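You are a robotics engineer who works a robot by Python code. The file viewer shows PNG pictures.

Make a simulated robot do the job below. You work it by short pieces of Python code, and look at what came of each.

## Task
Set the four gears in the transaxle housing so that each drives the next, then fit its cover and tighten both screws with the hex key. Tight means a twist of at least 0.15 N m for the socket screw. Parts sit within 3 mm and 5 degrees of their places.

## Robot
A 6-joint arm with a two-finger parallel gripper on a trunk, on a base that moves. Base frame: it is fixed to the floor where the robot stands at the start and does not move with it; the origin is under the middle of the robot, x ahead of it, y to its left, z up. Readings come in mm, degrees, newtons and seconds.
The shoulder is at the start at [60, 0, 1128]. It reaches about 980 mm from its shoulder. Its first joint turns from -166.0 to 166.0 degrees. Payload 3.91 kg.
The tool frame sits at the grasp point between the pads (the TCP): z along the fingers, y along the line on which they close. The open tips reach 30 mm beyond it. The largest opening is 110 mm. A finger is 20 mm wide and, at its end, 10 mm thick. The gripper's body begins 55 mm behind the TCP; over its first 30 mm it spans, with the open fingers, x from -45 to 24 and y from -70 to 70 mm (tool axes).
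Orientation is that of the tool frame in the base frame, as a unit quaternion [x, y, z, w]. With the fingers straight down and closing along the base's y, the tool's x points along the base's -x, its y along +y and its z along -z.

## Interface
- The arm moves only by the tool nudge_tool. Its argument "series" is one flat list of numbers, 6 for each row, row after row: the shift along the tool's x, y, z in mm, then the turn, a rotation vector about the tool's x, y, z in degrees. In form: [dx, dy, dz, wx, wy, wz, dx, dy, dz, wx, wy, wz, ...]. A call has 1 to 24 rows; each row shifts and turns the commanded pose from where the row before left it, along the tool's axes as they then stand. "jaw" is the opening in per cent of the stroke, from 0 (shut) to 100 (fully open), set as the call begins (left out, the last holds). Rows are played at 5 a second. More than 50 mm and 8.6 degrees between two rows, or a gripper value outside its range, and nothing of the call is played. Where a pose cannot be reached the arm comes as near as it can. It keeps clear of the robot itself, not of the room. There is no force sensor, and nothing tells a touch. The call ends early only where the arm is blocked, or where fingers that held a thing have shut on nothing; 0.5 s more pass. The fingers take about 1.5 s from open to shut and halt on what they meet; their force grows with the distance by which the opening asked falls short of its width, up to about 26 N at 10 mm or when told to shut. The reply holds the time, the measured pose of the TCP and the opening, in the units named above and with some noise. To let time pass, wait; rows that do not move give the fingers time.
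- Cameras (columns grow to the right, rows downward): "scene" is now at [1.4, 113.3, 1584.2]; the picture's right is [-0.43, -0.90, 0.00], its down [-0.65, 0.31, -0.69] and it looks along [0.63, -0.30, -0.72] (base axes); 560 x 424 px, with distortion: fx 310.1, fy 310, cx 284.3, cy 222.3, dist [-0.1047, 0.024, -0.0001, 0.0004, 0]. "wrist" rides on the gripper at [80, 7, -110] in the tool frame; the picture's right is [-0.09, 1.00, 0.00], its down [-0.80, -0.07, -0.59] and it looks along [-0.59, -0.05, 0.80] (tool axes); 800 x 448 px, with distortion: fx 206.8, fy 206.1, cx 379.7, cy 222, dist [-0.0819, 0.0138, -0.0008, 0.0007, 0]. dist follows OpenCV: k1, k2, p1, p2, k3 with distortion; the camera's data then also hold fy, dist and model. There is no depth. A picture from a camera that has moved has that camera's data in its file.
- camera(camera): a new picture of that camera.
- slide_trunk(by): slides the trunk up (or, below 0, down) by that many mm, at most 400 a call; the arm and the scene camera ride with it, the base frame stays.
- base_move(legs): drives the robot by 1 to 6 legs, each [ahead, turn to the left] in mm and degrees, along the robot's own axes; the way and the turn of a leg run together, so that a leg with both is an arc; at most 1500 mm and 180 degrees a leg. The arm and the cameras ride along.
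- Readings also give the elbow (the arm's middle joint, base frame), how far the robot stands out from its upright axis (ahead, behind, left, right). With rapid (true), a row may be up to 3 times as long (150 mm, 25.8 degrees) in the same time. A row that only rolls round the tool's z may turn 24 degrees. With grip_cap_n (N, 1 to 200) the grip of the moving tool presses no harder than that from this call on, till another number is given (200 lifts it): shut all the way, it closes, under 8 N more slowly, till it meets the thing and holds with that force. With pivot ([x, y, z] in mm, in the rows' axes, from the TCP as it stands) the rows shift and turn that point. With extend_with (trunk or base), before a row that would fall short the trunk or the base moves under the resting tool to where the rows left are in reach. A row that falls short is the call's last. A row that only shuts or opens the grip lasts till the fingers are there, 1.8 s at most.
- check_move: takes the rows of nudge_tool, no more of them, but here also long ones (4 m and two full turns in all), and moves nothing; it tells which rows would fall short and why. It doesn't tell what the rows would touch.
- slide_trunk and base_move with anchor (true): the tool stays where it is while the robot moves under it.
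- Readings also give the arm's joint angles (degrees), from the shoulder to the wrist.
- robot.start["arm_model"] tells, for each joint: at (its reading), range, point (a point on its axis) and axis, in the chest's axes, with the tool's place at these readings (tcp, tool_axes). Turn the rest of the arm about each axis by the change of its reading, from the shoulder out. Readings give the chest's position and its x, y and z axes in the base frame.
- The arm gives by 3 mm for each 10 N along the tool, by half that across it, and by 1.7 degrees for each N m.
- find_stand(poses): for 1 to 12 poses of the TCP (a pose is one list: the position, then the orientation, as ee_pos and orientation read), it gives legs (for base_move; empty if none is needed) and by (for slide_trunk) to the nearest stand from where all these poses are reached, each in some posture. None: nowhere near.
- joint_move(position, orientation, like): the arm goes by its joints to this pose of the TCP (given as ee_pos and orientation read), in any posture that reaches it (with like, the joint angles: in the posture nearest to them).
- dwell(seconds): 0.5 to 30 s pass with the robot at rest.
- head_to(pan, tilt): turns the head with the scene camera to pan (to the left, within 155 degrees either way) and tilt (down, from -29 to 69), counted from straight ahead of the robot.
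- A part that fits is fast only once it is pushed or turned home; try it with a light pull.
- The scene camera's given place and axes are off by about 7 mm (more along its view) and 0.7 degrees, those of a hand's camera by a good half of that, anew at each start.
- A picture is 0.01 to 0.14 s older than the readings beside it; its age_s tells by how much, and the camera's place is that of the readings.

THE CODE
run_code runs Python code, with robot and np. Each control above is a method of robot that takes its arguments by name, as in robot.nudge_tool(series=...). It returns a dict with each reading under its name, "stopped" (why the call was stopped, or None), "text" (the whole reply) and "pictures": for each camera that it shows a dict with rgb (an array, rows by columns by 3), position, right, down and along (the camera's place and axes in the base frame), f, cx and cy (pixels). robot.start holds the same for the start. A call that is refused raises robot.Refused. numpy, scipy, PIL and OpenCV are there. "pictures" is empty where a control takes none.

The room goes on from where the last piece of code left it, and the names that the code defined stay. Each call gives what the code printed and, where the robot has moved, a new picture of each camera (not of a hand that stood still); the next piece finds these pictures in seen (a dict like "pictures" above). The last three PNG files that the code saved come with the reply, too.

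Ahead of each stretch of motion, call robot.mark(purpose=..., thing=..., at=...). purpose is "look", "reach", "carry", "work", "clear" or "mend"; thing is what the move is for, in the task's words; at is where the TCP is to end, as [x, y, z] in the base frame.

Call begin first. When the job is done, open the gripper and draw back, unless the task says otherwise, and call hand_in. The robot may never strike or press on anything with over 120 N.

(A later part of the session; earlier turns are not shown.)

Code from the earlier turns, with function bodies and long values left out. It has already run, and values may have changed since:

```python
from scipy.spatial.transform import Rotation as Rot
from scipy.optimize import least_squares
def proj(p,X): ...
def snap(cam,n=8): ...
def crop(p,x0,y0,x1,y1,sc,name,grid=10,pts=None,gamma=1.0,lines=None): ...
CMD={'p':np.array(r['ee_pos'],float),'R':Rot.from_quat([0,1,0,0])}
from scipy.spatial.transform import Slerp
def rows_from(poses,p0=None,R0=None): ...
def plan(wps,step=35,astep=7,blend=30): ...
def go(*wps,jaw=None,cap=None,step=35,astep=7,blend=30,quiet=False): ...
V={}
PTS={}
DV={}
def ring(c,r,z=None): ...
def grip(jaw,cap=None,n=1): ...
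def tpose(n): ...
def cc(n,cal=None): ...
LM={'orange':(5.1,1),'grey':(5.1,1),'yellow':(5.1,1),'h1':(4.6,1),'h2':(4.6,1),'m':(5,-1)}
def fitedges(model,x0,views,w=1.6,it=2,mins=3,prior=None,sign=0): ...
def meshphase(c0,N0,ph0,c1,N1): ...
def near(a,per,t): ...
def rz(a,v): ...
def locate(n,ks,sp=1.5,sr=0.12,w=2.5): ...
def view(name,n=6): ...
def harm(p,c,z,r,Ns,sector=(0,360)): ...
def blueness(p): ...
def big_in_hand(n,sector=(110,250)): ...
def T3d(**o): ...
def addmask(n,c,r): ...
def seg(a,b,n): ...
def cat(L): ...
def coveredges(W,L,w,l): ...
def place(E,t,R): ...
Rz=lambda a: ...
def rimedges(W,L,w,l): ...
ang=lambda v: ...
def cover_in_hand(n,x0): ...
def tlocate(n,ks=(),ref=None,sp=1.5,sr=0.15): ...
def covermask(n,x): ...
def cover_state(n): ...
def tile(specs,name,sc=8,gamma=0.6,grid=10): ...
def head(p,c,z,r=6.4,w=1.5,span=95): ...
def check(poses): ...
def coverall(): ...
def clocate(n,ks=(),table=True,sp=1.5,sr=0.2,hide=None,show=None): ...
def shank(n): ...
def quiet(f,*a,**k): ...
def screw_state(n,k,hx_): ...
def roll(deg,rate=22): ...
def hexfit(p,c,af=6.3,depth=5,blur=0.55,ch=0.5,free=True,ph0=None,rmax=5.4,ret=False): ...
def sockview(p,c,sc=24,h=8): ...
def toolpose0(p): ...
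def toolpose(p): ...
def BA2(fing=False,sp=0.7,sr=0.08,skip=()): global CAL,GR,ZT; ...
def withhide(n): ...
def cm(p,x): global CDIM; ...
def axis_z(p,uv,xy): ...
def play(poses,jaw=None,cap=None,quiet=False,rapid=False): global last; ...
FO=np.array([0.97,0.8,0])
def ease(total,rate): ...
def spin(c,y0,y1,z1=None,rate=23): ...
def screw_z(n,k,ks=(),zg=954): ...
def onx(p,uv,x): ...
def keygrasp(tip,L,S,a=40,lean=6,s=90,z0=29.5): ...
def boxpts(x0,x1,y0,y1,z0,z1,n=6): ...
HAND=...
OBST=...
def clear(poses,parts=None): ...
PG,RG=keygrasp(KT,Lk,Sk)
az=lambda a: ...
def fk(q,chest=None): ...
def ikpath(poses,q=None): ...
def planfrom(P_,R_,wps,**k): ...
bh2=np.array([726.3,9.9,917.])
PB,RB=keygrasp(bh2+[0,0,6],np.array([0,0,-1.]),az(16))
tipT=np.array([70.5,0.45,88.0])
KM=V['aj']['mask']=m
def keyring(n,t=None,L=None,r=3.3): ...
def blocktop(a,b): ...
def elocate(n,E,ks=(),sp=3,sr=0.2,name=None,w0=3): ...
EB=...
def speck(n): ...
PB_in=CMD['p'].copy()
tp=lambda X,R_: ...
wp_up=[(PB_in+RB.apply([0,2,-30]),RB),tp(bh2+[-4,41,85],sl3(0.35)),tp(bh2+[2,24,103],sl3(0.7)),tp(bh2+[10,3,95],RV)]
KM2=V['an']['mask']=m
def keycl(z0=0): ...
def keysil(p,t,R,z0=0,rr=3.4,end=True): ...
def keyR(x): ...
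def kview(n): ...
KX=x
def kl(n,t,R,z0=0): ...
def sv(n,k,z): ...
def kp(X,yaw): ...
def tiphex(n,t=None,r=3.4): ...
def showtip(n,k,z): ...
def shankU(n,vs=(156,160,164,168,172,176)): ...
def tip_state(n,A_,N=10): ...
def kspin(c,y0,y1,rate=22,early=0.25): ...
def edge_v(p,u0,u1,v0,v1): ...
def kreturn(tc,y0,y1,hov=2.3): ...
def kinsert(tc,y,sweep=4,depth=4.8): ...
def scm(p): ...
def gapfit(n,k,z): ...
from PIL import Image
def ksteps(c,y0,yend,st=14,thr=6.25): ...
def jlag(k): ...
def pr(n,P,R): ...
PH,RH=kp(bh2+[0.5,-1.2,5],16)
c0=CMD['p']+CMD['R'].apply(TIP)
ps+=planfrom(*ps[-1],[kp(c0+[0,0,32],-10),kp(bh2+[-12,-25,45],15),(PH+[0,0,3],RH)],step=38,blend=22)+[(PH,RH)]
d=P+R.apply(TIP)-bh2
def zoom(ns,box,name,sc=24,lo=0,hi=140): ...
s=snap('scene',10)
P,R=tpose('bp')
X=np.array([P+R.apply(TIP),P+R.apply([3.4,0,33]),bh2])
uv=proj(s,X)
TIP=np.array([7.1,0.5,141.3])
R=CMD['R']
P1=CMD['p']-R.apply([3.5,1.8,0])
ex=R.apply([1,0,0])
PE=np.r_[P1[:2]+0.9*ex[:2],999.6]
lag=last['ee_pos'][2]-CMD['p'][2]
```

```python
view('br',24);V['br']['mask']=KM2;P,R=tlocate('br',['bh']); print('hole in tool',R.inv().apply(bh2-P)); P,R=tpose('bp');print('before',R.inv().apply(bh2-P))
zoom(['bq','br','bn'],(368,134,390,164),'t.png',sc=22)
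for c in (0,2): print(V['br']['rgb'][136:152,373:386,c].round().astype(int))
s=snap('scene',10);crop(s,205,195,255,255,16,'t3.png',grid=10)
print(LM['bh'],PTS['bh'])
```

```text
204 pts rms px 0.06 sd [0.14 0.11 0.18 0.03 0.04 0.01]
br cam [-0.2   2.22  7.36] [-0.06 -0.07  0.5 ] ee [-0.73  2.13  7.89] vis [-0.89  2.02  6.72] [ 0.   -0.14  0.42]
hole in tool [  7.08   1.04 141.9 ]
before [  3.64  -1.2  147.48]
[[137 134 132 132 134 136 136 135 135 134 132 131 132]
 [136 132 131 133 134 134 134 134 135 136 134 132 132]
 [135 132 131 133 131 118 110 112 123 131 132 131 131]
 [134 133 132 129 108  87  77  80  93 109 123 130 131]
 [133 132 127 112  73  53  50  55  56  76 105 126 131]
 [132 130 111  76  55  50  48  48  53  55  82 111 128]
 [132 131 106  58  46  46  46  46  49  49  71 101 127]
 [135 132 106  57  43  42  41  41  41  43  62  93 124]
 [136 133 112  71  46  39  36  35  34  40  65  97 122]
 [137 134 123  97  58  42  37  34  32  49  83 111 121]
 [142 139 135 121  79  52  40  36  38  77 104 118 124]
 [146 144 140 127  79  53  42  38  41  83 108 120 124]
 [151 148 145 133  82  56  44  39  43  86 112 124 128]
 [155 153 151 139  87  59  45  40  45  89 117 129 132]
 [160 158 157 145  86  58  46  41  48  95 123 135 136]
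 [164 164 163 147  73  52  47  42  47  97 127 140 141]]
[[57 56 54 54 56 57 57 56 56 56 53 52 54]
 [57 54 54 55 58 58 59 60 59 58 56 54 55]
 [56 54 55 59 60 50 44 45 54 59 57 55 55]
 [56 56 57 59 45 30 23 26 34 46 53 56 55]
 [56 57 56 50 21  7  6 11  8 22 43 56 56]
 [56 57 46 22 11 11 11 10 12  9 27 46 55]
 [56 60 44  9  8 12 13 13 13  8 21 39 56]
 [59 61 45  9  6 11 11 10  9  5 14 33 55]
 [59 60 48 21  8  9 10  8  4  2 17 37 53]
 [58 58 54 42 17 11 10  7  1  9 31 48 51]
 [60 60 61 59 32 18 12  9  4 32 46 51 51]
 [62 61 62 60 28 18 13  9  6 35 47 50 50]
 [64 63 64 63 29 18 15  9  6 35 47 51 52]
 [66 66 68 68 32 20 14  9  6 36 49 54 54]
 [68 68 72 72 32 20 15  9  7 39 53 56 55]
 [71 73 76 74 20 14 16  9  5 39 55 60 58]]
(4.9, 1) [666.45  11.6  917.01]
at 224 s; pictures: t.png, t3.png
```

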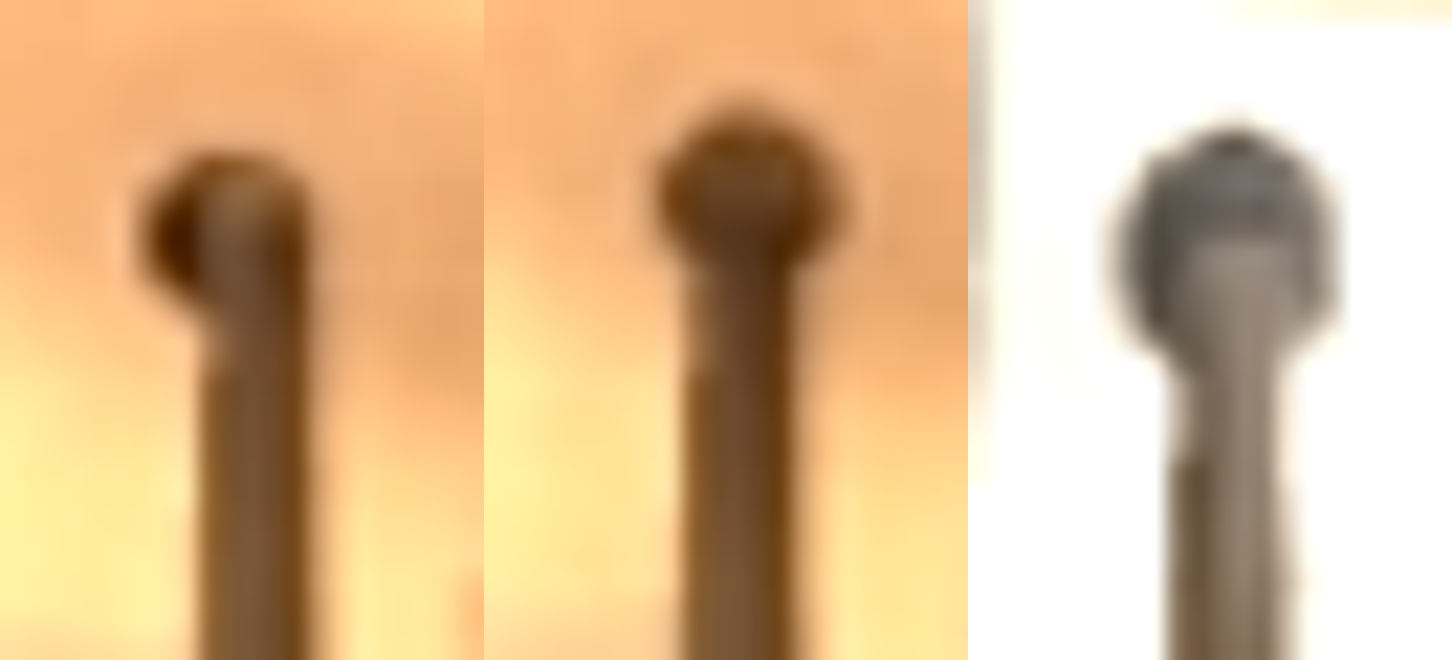

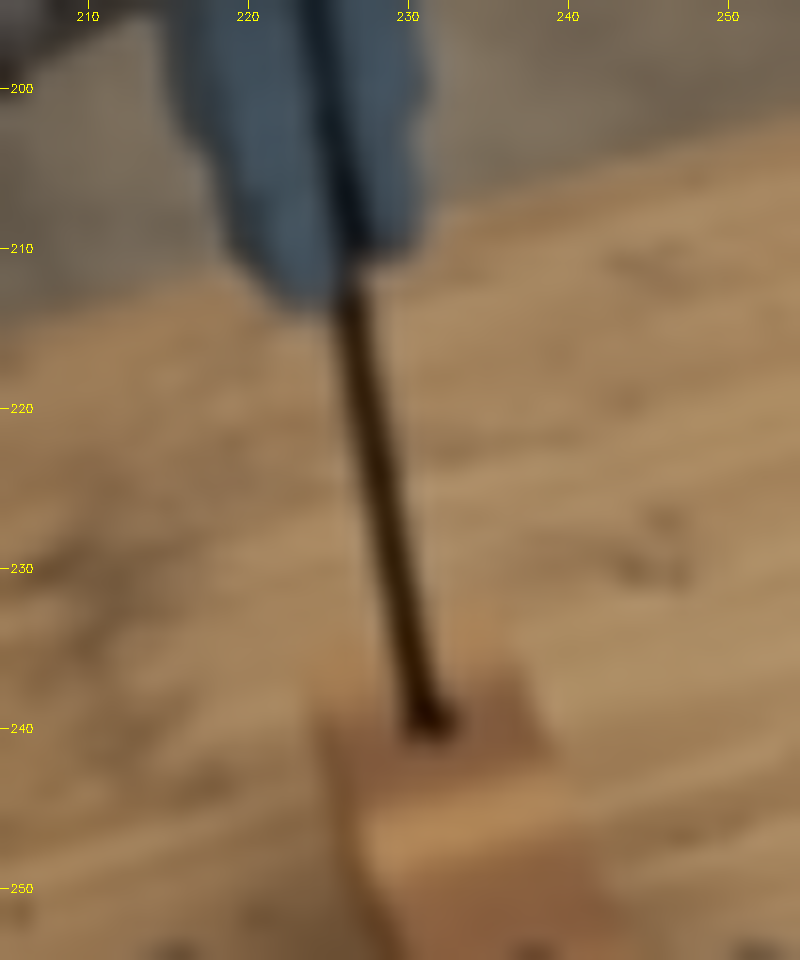

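```python
TIP=np.array([4.0,0.5,141.9]); R=CMD['R']
P0=CMD['p'].copy(); P1=P0+R.apply([3.1,0.2,0]); P1[2]=1058.9
PE=np.r_[P1[:2],999.8]
robot.mark(purpose='mend',thing='hex key, off the rim and into the block hole',at=[float(x) for x in P1+[0,0,-4]])
play([(np.r_[P0[:2],1057],R),(np.r_[(P0*0.6+P1*0.4)[:2],1061],R),(P1+[0,0,2],R),(P1+[0,0,1],R),(P1+[0,0,-1.5],R),(P1+[0,0,-4],R)])
if last['ee_pos'][2]-CMD['p'][2]<2.5:
    robot.mark(purpose='carry',thing='hex key, stood in the block hole to change the grip',at=[float(x) for x in PE])
    go((PE,R),step=15)
view('bs',10)
tile([('br',379,185,55),('bs',379,185,55)],'t.png',sc=12)
```

```text
t 225.2 cmd [ 730.89    8.21 1054.9 ] err [-1.29  1.49  0.9 ] rot [0.   0.   0.33] open 5.5 q [-1.1, 25.6, 0.0, 104.8, 0.0, 49.7, -15.2]
t 226.7 cmd [730.89   8.21 999.8 ] err [ 0.91  1.39 -0.1 ] rot [-0.02  0.11  0.33] open 5.5 q [-1.2, 30.7, 0.0, 106.8, 0.0, 42.6, -15.2]
at 227 s; pictures: scene, wrist, t.png
```

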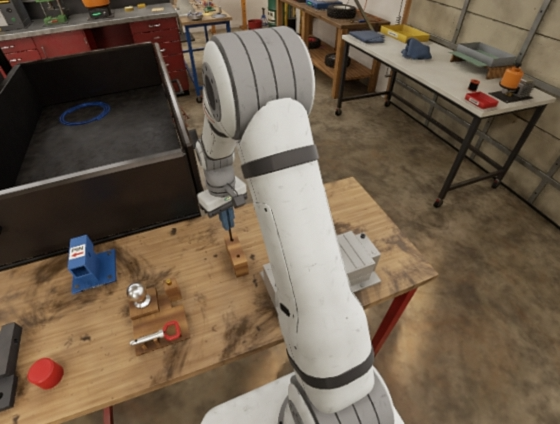

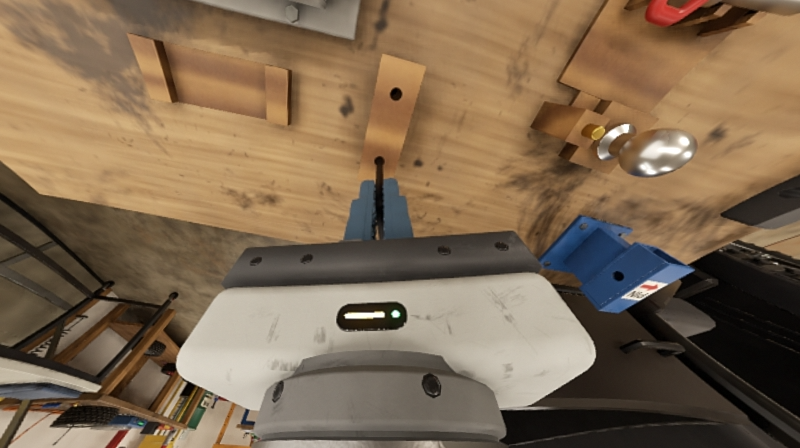

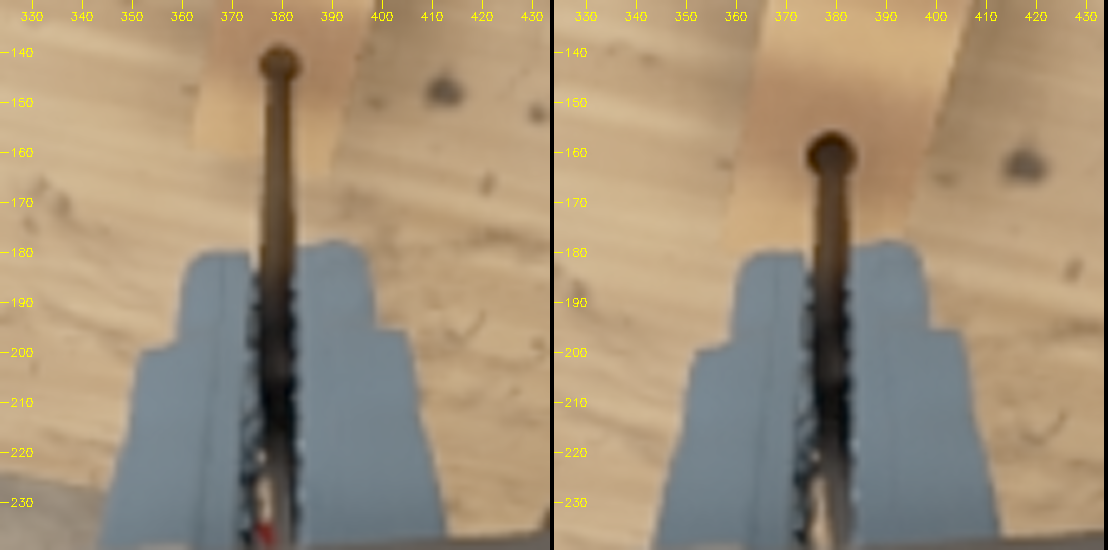

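```python
robot.mark(purpose='clear',thing='hex key, let go in the block hole',at=[float(x) for x in CMD['p']])
grip(24)
view('bt',10);V['bt']['mask']=KM2;tlocate('bt',['bh'])
x,m_,n_=fitedges(lambda p,x:keysil(p,x[:3],keyR(x),z0=64),KX,{'bt':kview('bt')},w=2.5,it=4,prior=[0.7,0.7,0.1,1.5,0.5,10],sign=1);print(x,m_,n_)
p=cc('bt');crop(p,335,145,425,245,10,'t.png',pts=proj(p,keysil(p,x[:3],keyR(x),z0=64)[0]),grid=10)
```

```text
t 227.5 cmd [730.89   8.21 999.8 ] err [0.81 1.59 0.2 ] rot [-0.02  0.11  0.33] open 26.8 q [-1.2, 30.7, 0.0, 106.7, -0.1, 42.6, -15.1]
179 pts rms px 0.07 sd [0.09 0.07 0.16 0.03 0.03 0.01]
bt cam [0.18 3.05 0.46] [0.04 0.18 0.41] ee [0.81 1.59 0.2 ] vis [0.74 2.81 0.4 ] [0.02 0.04 0.42]
[725.38   9.14 857.41  -1.71   3.38  16.26] 0.07374396052840751 111
at 228 s; pictures: scene, wrist, t.png
```

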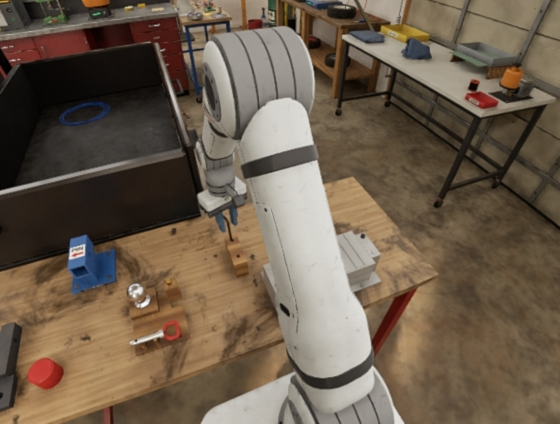

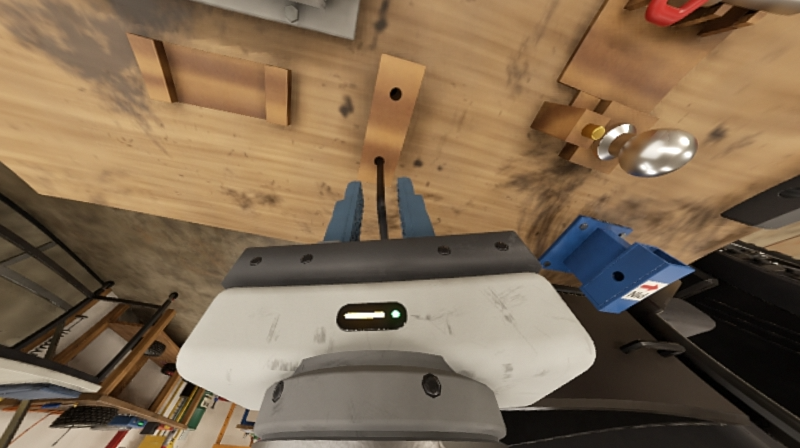

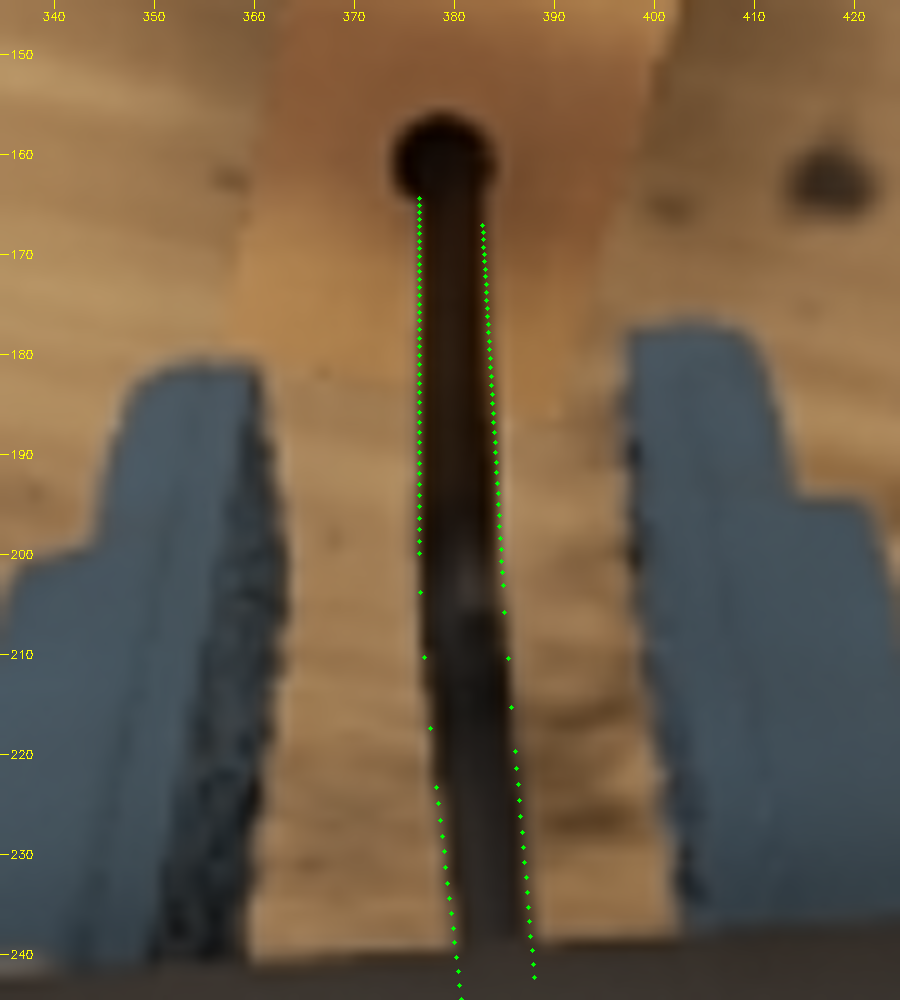

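```python
KX=x.copy();Rk=keyR(KX)
Pg2,Rg2=keygrasp(KX[:3],-Rk.apply([0,0,1]),Rk.apply([1,0,0]));pr('g2',Pg2,Rg2)
for n in ('al','am'): print(n,tpose(n)[0]-PB_in, np.degrees((tpose(n)[1]*RB.inv()).as_rotvec()))
print('tip in tool',Rg2.inv().apply(KX[:3]-Pg2),tipT)
Pc2=Pg2-np.array([-1.5,3.5,-1.5])
wps=[(CMD['p']+[1,1.5,44],CMD['R']),wp_up[2],wp_up[1],(Pc2-30*Rg2.apply([0,0,1]),Rg2),(Pc2,Rg2)]
ps=plan(wps,30,7.5,14);print(len(ps));clear(ps)
KC_=Rk.apply(keycl(60)[0])+KX[:3]
def keyclear(ps,op=26.8):
    out=[]
    for P_,R_ in ps:
        q=R_.inv().apply(KC_-P_)-FO;q[:,1]=abs(q[:,1]);m=[]
        for c,h in (((0,op/2+7,-11),(11,7,44)),((-10,0,-90),(36,70,35))):
            dd=abs(q-c)-h;m.append((np.linalg.norm(np.maximum(dd,0),axis=1)+np.minimum(dd.max(1),0)).min())
        out.append(min(m))
    return np.round(out,1)
print(keyclear(plan(wps,10,2.5,14)));print(ikpath(ps)[[0,len(ps)//2,-4,-1]]);print(np.abs(rows_from(ps)).max(0));check(ps[:24])
print({k:v for k,v in OBST.items()})
```

```text
g2 [727.14  33.89 966.52] x [-0.16  0.61 -0.78] y [ 0.98  0.18 -0.06] z [ 0.1  -0.77 -0.63]
al [-1.62  4.27 -1.77] [-0.29 -0.03  0.46]
am [-1.48  4.24 -2.28] [-0.3   0.04  0.51]
tip in tool [69.91  0.8  87.35] [70.5   0.45 88.  ]
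18
[((8.7, 17), ('cam', 'misc')), ((21.2, 17), ('fing', 'block'))]
[10.2 10.4 10.7 13.2 18.6 22.  23.3 23.1 23.  23.2 23.5 23.9 24.6 25.3 26.2 27.3 28.3 28.8 28.7 28.2 27.7 27.3 27.1 26.9 26.9 27.1 27.4 27.8 28.4 29.1 29.9 30.4 30.  28.6 26.8 25.  23.5 22.2 20.7
 19.5 18.6 17.8 17.2 16.7 16.4 15.9 14.8 12.8 12.6 12.6 12.6]
[[ -1.06  29.31 106.61   0.    44.08 -14.94]
 [-18.43  25.24 115.8  -47.57  41.6   90.79]
 [-23.49  38.33 107.48 -55.4   61.94 133.45]
 [-21.15  43.21 105.52 -57.34  63.96 141.21]]
[ 5.67  7.42 24.92  3.61  2.76  6.34]
every row is in reach
{'cover': (array([ 549.59, -179.38]), np.float64(-1.888753015185165), 59.5, 118.5, 857, 944), 'lugs': (array([ 549.59, -179.38]), np.float64(-1.888753015185165), 42, 148, 857, 942), 'handle': (array([ 549.59, -179.38]), np.float64(-1.888753015185165), 10, 40, 857, 962), 's1': (array([526.74, -43.64]), 0, 6.5, 6.5, 857, 954), 's2': (array([ 573.51, -315.34]), 0, 6.5, 6.5, 857, 954), 'block': ((696.5, 10.8), -1.9, 55, 18, 857, 917), 'misc': ((650, 240), 0, 50, 65, 857, 945), 'blue': ((810, 370), 0, 70, 80, 857, 990)}
at 228 s; pictures: scene, wrist
```

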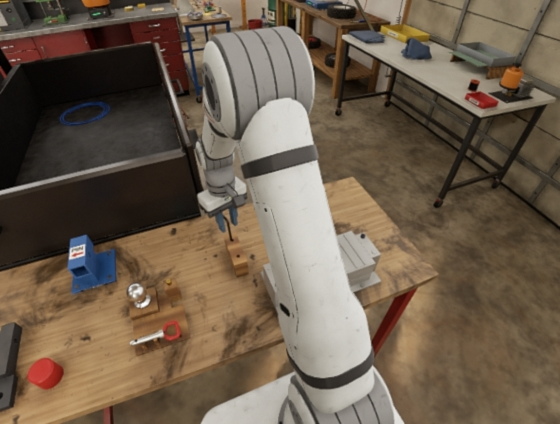

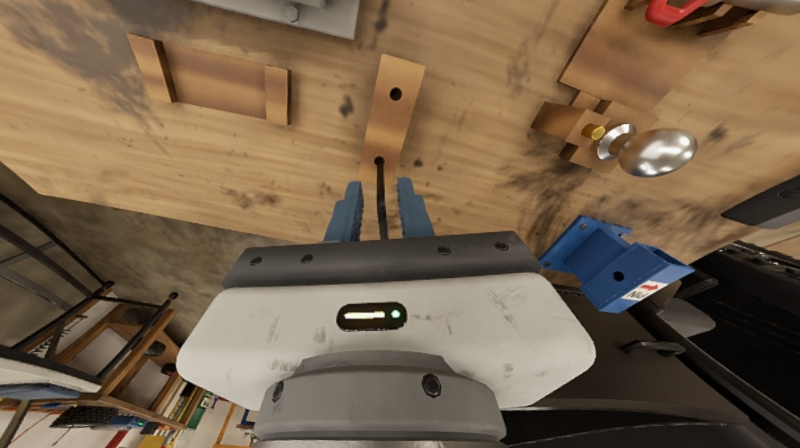

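```python
def tri_(obs):
    f=least_squares(lambda X:np.concatenate([proj(c,X)[0]-u for c,u in obs]),[680,220,920]);return f.x,np.abs(f.fun).max()
print('pin',tri_([(cc('bp'),(548,121)),(cc('bt'),(596,131)),(cc('az'),(243,221)),(cc('bb'),(152,5))]))
print('ball',tri_([(cc('bp'),(602,138)),(cc('bt'),(657,152)),(cc('az'),(233,247)),(cc('bg'),(125,254))]))
print({k:(v.min(0),v.max(0)) for k,v in HAND.items()})
X=Rg2.apply(HAND['cam'])+Pg2;print(X.min(0),X.max(0))
```

```text
pin (array([652.01, 195.69, 928.01]), np.float64(1.2929034203496172))
ball (array([653.98, 276.82, 927.96]), np.float64(2.3346949186856136))
{'fing': (array([-10., -24., -55.]), array([10., 24., 33.])), 'rail': (array([-45., -55., -85.]), array([ 24.,  55., -55.])), 'body': (array([ -50.,  -58., -200.]), array([ 45.,  58., -85.])), 'cam': (array([  55.,  -35., -140.]), array([102.,  50., -92.]))}
[662.6  132.3  941.83] [ 758.35  213.1  1013.8 ]
at 228 s; pictures: none, as the robot has not moved
```

```python
robot.mark(purpose='reach',thing='hex key, by its shaft, to put it back on its stand',at=[float(x) for x in Pc2])
play(ps)
view('bu',10);V['bu']['mask']=KM;DV['bu']=DV['am'].copy();P,R=elocate('bu',EB,['bh'])
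print('off from planned grasp',P-Pg2,'in tool',R.inv().apply(P-Pg2),'tip in tool',R.inv().apply(KX[:3]-P))
p=cc('bu');crop(p,320,100,440,245,7,'t.png',pts=proj(p,keysil(p,KX[:3],keyR(KX),z0=64)[0]),grid=10)
```

```text
t 231.5 cmd [728.64  30.39 968.02] err [0.26 1.91 0.18] rot [-0.21 -0.09  0.41] open 26.8 q [-21.3, 43.2, 0.0, 105.5, -57.7, 64.0, 141.2]
212 edges med 0.26 pts [ 0.41 -0.19] sd [0.14 0.22 0.09 0.06 0.05 0.14]
bu cam [1.78 2.35 0.08] [-0.19 -0.04  0.49] ee [0.26 1.91 0.18] vis [-1.51  7.21 -0.77] [-1.06 -0.26  1.77]
off from planned grasp [-0.01  3.71  0.73] in tool [ 1.61  0.71 -3.34] tip in tool [70.11 -0.72 89.22]
at 231 s; pictures: scene, wrist, t.png
```

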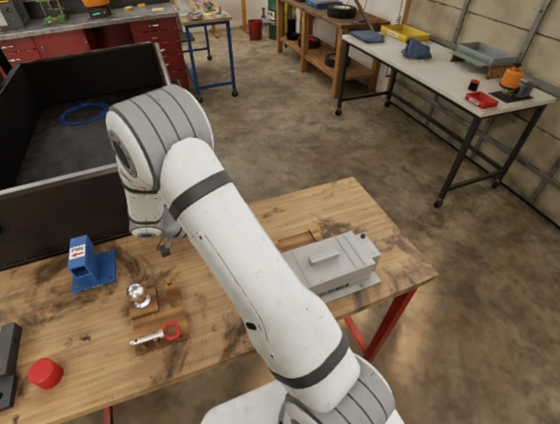

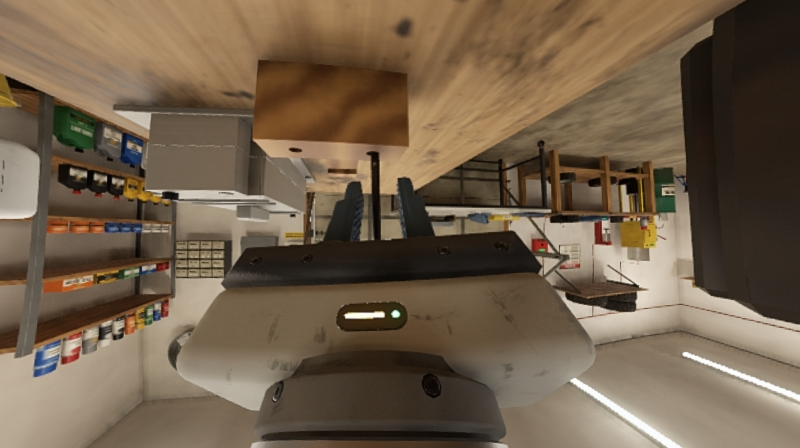

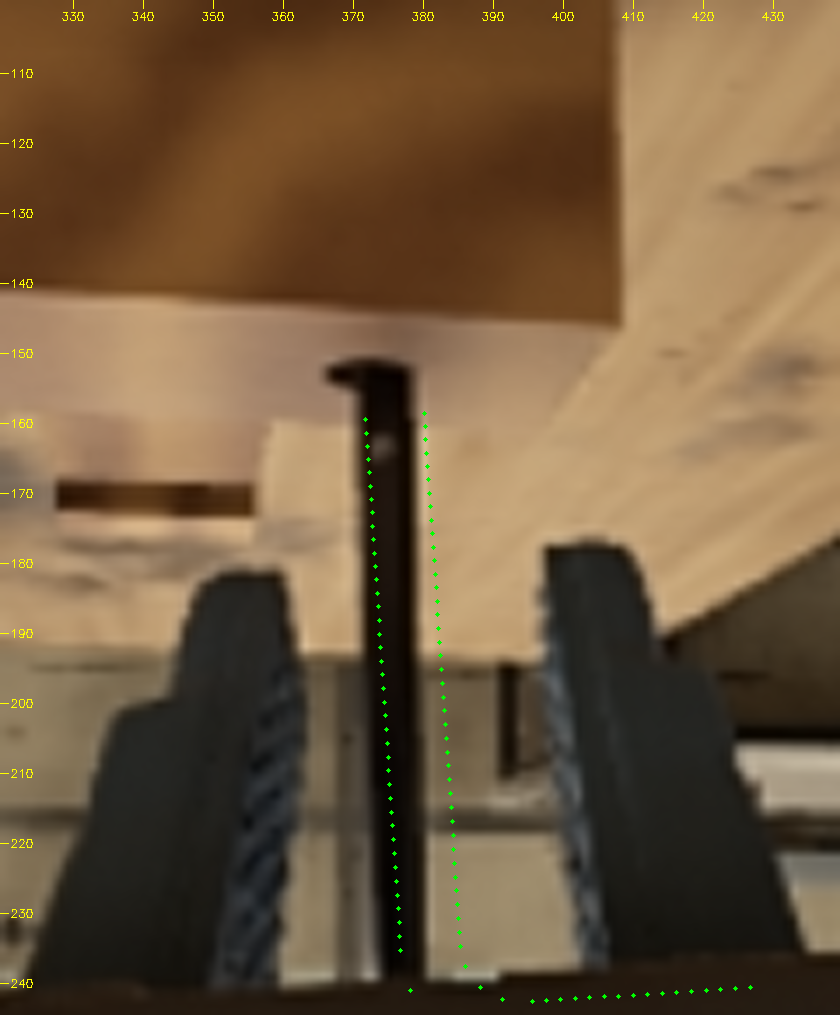

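```python
DV['bu']=DV['am'].copy();print(DV['am'])
p=cc('bu');crop(p,100,40,440,250,4,'t0.png',pts=np.vstack([proj(p,EB[0]),proj(p,keysil(p,KX[:3],keyR(KX),z0=64)[0]),proj(p,ring(bh2[:2],4.9,917)),proj(p,ring(PTS['bh'][:2],4.9,917))]),grid=20)
p=cc('am');crop(p,100,40,440,250,4,'t1.png',pts=np.vstack([proj(p,EB[0]),proj(p,keysil(p,KX[:3],keyR(KX),z0=64)[0]),proj(p,ring(bh2[:2],4.9,917)),proj(p,ring(PTS['bh'][:2],4.9,917))]),grid=20)
```

```text
[-1.06  2.95 -1.66 -0.34  0.16  0.22]
at 231 s; pictures: t0.png, t1.png
```

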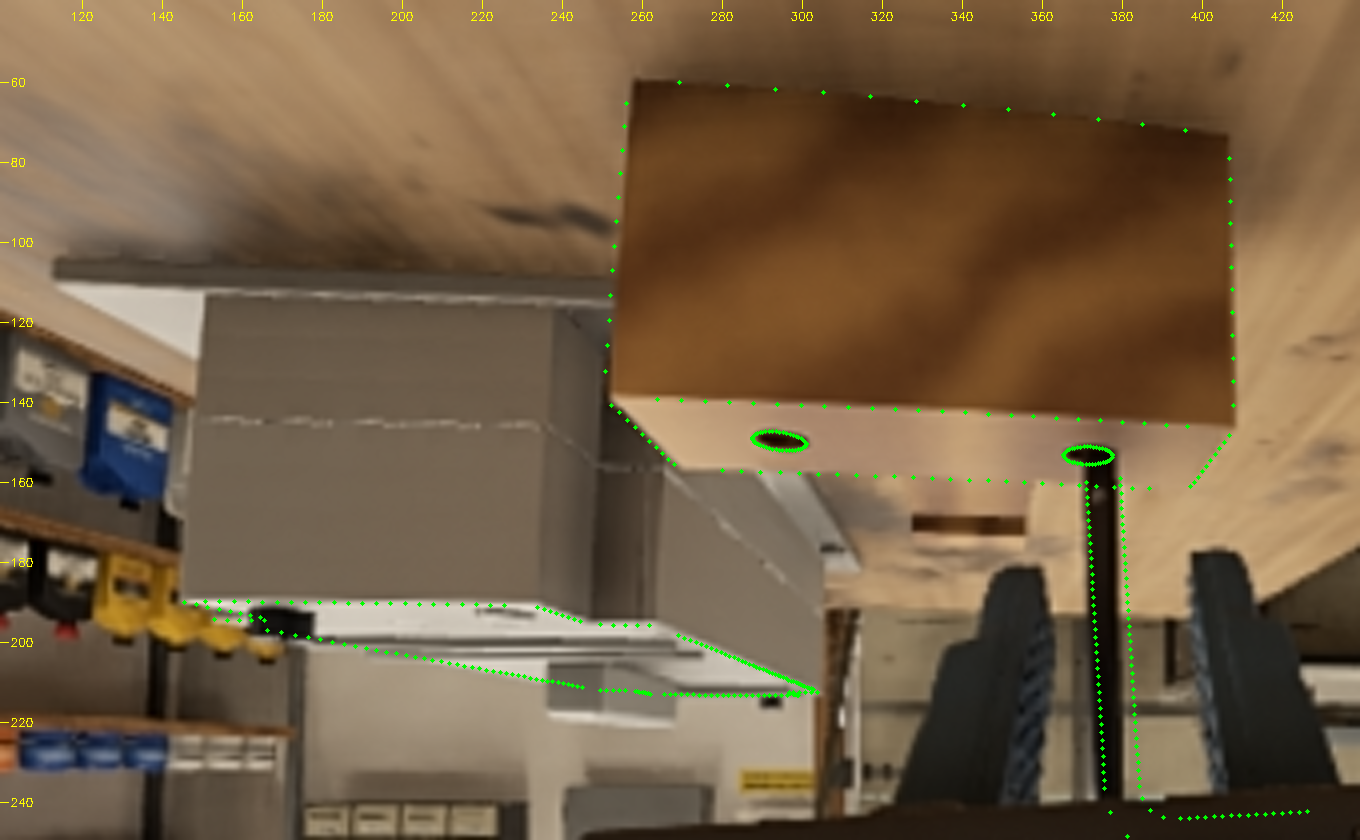

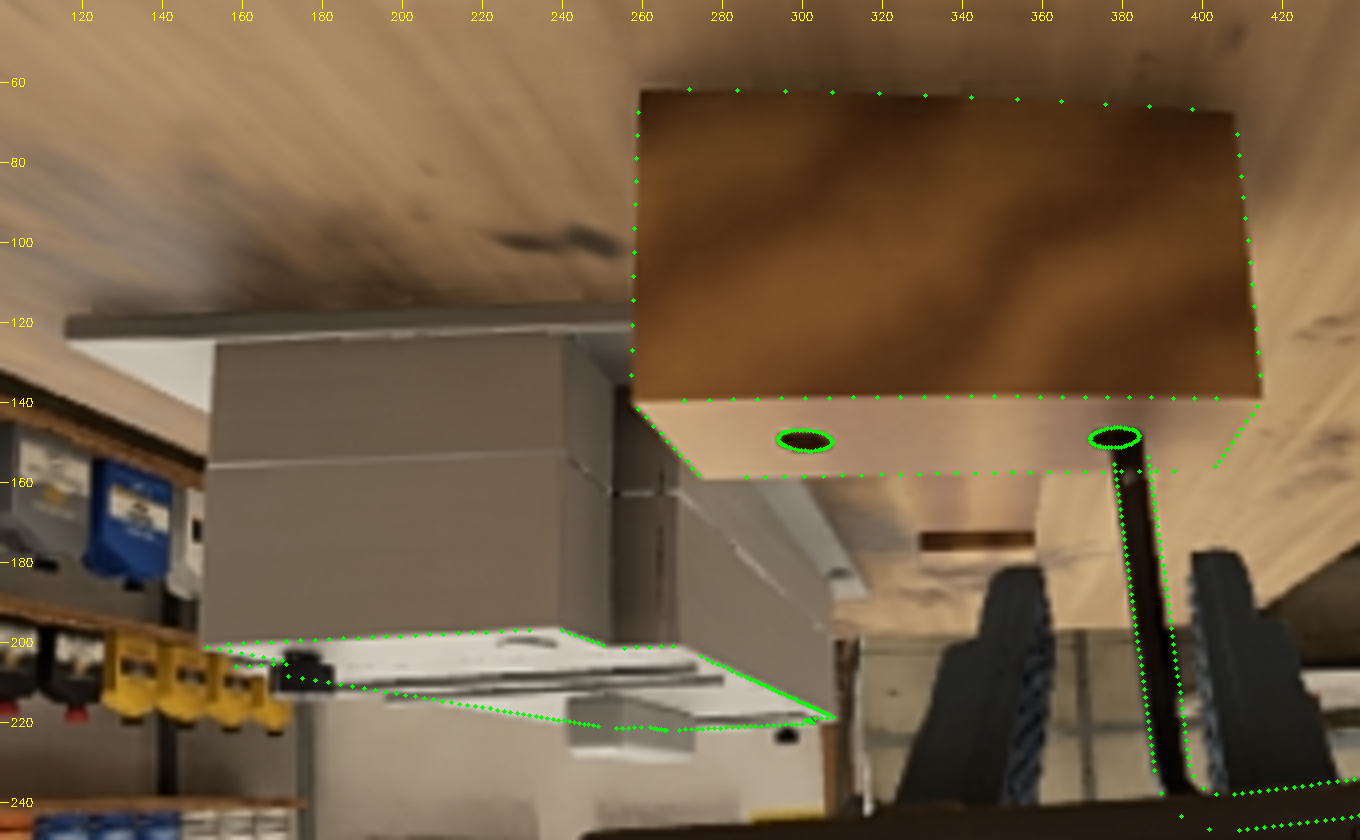

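```python
DV['bu']=DV['am']+[-0.6,0,0,0,0,0]
x,m_,n_=fitedges(lambda p,x:keysil(p,x[:3],keyR(x),z0=64,rr=3.2),KX,{'bt':kview('bt'),'bu':kview('bu')},w=3.5,it=5,prior=[0.7,0.7,0.1,1.5,1.5,10],sign=1);print(x,m_,n_)
KX=x.copy();Rk=keyR(KX);P,R=tpose('bu')
Pg2,Rg2=keygrasp(KX[:3],-Rk.apply([0,0,1]),Rk.apply([1,0,0]))
G=FO+[0,0,29.5]; dG=(Pg2+Rg2.apply(G))-(P+R.apply(G)); dR=Rg2*R.inv(); print('shift in tool',R.inv().apply(dG),'turn',np.degrees(dR.as_rotvec()))
assert np.linalg.norm(dG)<5 and np.degrees(dR.magnitude())<3 and R.inv().apply(dG)[1]<-1.5
Rn=dR*CMD['R'];Pn=CMD['p']+CMD['R'].apply(G)+dG-Rn.apply(G)
robot.mark(purpose='reach',thing='hex key, by its shaft, to put it back on its stand',at=[float(x) for x in Pn])
play([(Pn,Rn),(Pn,Rn)],jaw=14)
grip(0)
view('bv',10);DV['bv']=DV['bu'].copy()
print([(n,toolpose(V[n])[0].round(0).tolist()) for n in V if len(n)==2 and 'ae'<=n<='al'])
tile([('al',379,185,55),('bv',379,185,55)],'t.png',sc=12)
```

```text
[726.3    9.43 857.42  -1.24   1.65  16.18] 0.11201467199039161 192
shift in tool [-0.66 -3.19  1.17] turn [ 0.95 -1.83 -0.73]
t 232.0 cmd [725.42  28.21 968.26] err [-0.62  2.69 -1.16] rot [-0.19  0.23  0.25] open 15.4 q [-21.1, 42.4, 0.0, 106.8, -57.9, 62.8, 143.4]
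t 232.8 cmd [725.42  28.21 968.26] err [-0.42  2.69 -1.36] rot [-0.19  0.23  0.25] open 5.7 q [-21.1, 42.5, 0.0, 106.8, -57.9, 62.8, 143.4]
[('ae', [574.0, -314.0, 977.0]), ('af', [573.0, -313.0, 976.0]), ('ag', [673.0, -212.0, 924.0]), ('ah', [673.0, -212.0, 895.0]), ('ai', [673.0, -212.0, 894.0]), ('aj', [722.0, 32.0, 1034.0]), ('ak', [723.0, 29.0, 1024.0]), ('al', [721.0, 29.0, 972.0])]
at 233 s; pictures: scene, wrist, t.png
```

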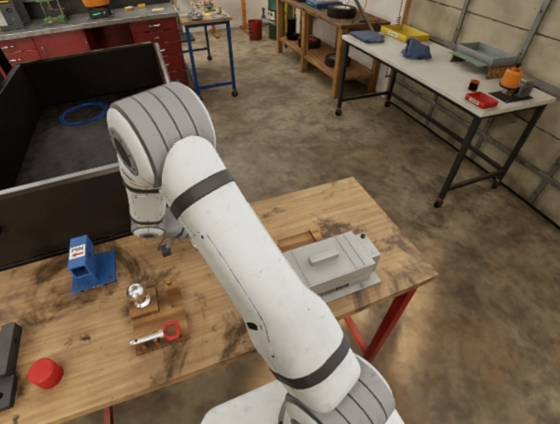

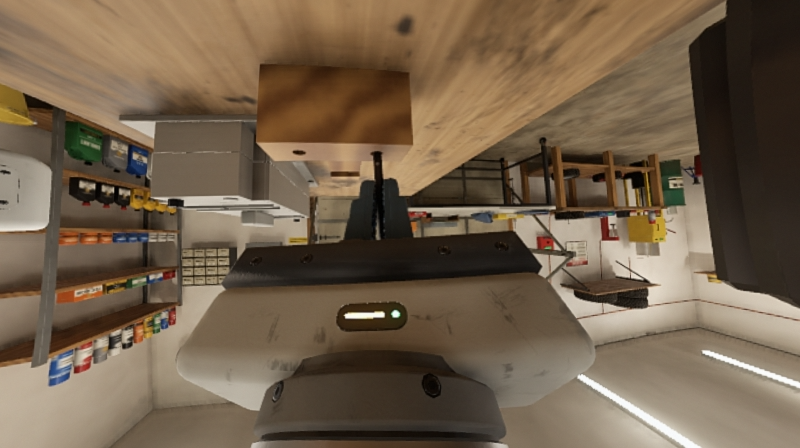

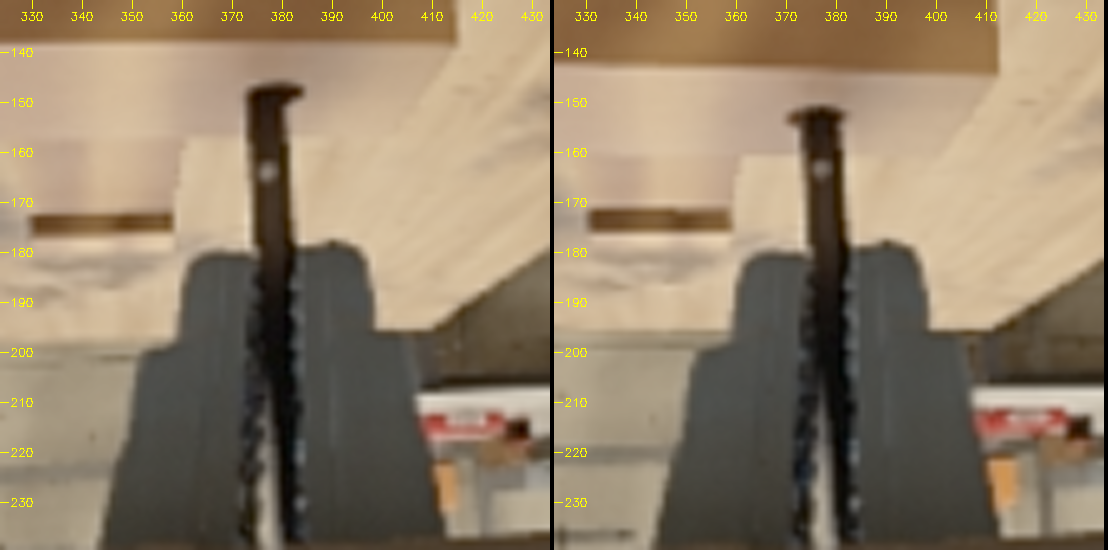

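```python
KEYT=Rg2.inv().apply(Rk.apply(keycl(0)[0])+KX[:3]-Pg2)
R0=CMD['R'];P0=CMD['p'].copy();up=np.array([0.012,0.008,1.0])
sl3=Slerp([0,1],Rot.concatenate([R0,RG]))
PGc=np.array([672.2,-211.87,894.34])
wps=[(P0+up*72,R0),(P0+[-8,-40,88],sl3(0.15)),(PGc+[10,40,125],sl3(0.72)),(PGc+[0,0,48],sl3(1.0)),(PGc+[0,0,16],RG)]
ps=plan(wps,28,7,14);print(len(ps))
fine=plan(wps,9,2.3,14)
clear(fine);clear(fine[10:],{'key':KEYT})
print(np.array([np.r_[p,p+R.apply(KEYT[0])] for p,R in ps]).round(0));print(ikpath(ps)[::3].round(0));print(np.abs(rows_from(ps)).max(0));check(ps)
tile([('ag',379,150,120),('ai',379,150,120)],'t.png',sc=15,grid=40)
```

```text
19
[((8.5, 51), ('rail', 'cover')), ((8.7, 53), ('body', 'cover')), ((14.5, 0), ('cam', 'misc')), ((25.4, 53), ('body', 'lugs')), ((25.8, 0), ('fing', 'block')), ((26.0, 51), ('rail', 'lugs'))]
[((19.0, 0), ('key', 'block'))]
[[ 726.   28.  980.  727.    5.  872.]
 [ 726.   29. 1005.  727.    6.  896.]
 [ 726.   28. 1032.  727.    5.  923.]
 [ 723.   15. 1046.  724.    1.  936.]
 [ 719.   -5. 1053.  718.   -6.  942.]
 [ 714.  -26. 1053.  712.  -14.  943.]
 [ 710.  -46. 1048.  707.  -22.  940.]
 [ 705.  -67. 1044.  702.  -30.  939.]
 [ 701.  -88. 1039.  698.  -39.  939.]
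 [ 696. -108. 1034.  693.  -48.  941.]
 [ 692. -129. 1029.  689.  -58.  944.]
 [ 687. -150. 1024.  685.  -70.  948.]
 [ 683. -169. 1018.  682.  -81.  951.]
 [ 680. -182. 1001.  680.  -86.  944.]
 [ 677. -192.  980.  679.  -91.  935.]
 [ 674. -203.  960.  678.  -97.  927.]
 [ 672. -211.  938.  678. -102.  916.]
 [ 672. -212.  920.  678. -103.  898.]
 [ 672. -212.  910.  678. -103.  888.]]
[[-21.  41. 107. -57.  63. 142.]
 [-18.  32. 108. -52.  64. 133.]
 [ -5.  25. 111. -35.  50. 114.]
 [ 10.  25. 111.  -8.  45.  84.]
 [ 25.  30. 105.  15.  54.  57.]
 [ 34.  43.  98.  29.  65.  42.]
 [ 37.  51.  94.  33.  67.  37.]]
[20.77  7.53 16.7   0.45  6.69  1.05]
every row is in reach
at 233 s; pictures: scene, wrist, t.png
```

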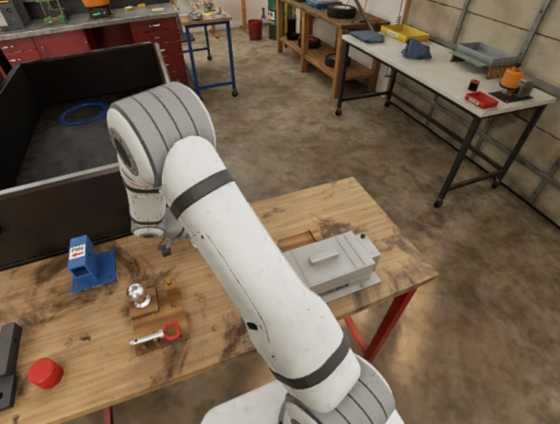

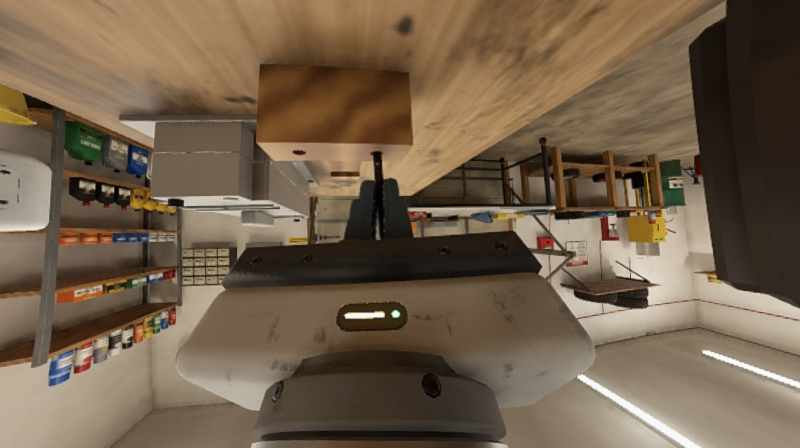

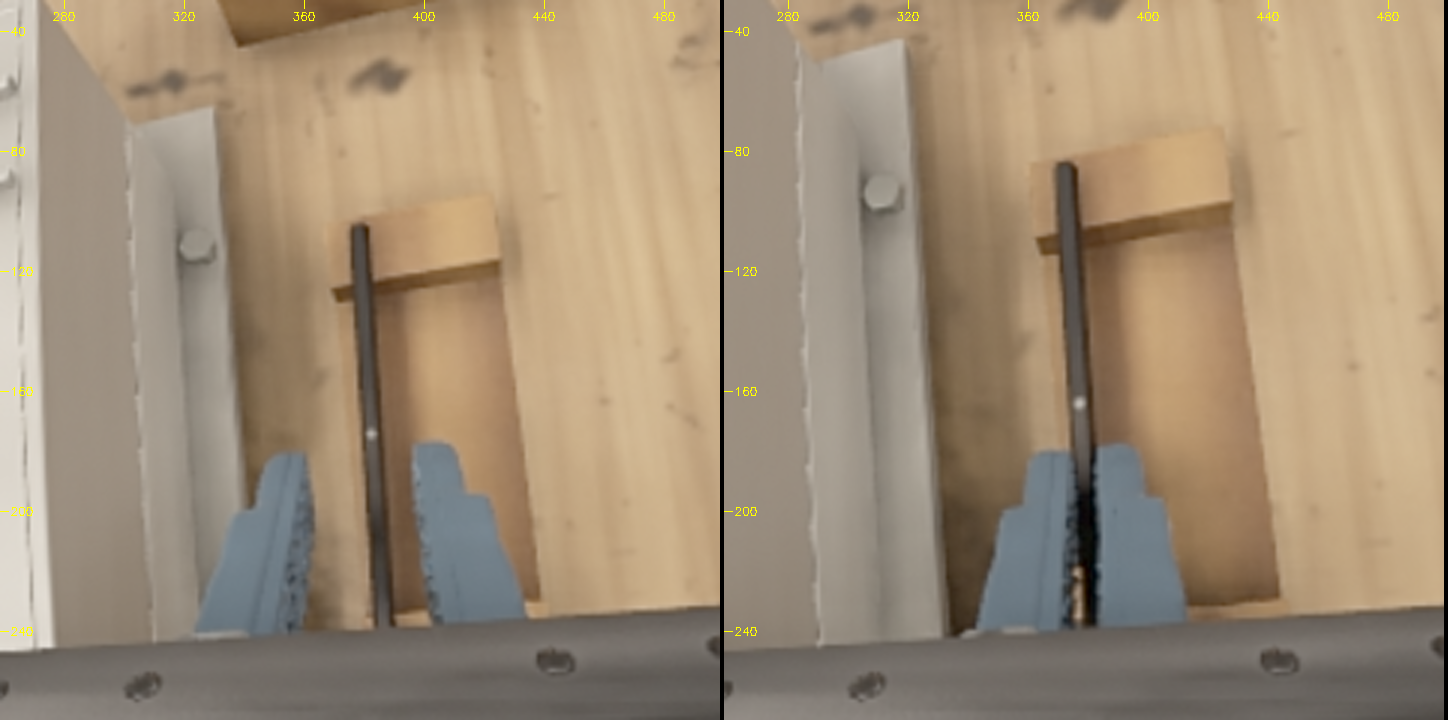

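```python
PGc=np.array([673.0,-211.87,894.34])
wps=[(P0+up*84,R0),(P0+[-8,-40,92],sl3(0.15)),(PGc+[10,40,125],sl3(0.72)),(PGc+[2,0,48],sl3(1.0)),(PGc+[0,0,14],RG)]
ps=plan(wps,28,7,12);print(np.array([p+R.apply(KEYT[0]) for p,R in ps[:6]]).round(1))
robot.mark(purpose='carry',thing='hex key, back onto its stand',at=[float(x) for x in PGc])
play(ps)
view('bw',10);V['bw']['mask']=KM;DV['bw']=DV.get('ai',DV.get('ah',np.zeros(6))).copy();P,R=tlocate('bw')
V['ai']['mask']=KM;Pa,Ra=tlocate('ai');print('now - pickup',P-Pa,np.degrees((R*Ra.inv()).as_rotvec()))
tile([('ai',379,150,120),('bw',379,150,120)],'t.png',sc=15,grid=40)
```

```text
[[727.    5.4 872.3]
 [727.3   5.6 897.5]
 [727.6   5.8 925.5]
 [725.7   3.2 944.2]
 [719.8  -4.  946.9]
 [714.1 -11.6 947.6]]
t 237.0 cmd [ 673.   -211.87  908.34] err [1.3  1.77 1.46] rot [-0.36 -0.18  0.37] open 5.7 q [36.4, 51.1, 0.0, 94.2, 32.7, 66.7, 37.4]
99 pts rms px 0.11 sd [0.12 0.13 0.2  0.06 0.05 0.04]
bw cam [0.61 1.23 1.07] [-0.28 -0.38  0.17] ee [1.3  1.77 1.46] vis [0.66 0.44 2.28] [-0.38 -0.24 -0.01]
95 pts rms px 0.16 sd [0.08 0.09 0.12 0.03 0.04 0.03]
ai cam [0.6  1.09 0.96] [ 0.16 -0.08 -0.18] ee [ 0.3  -0.53 -0.74] vis [ 0.27 -0.9  -0.13] [ 0.16 -0.08 -0.2 ]
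now - pickup [ 1.18  1.33 16.41] [-0.54 -0.16  0.19]
at 237 s; pictures: scene, wrist, t.png
```

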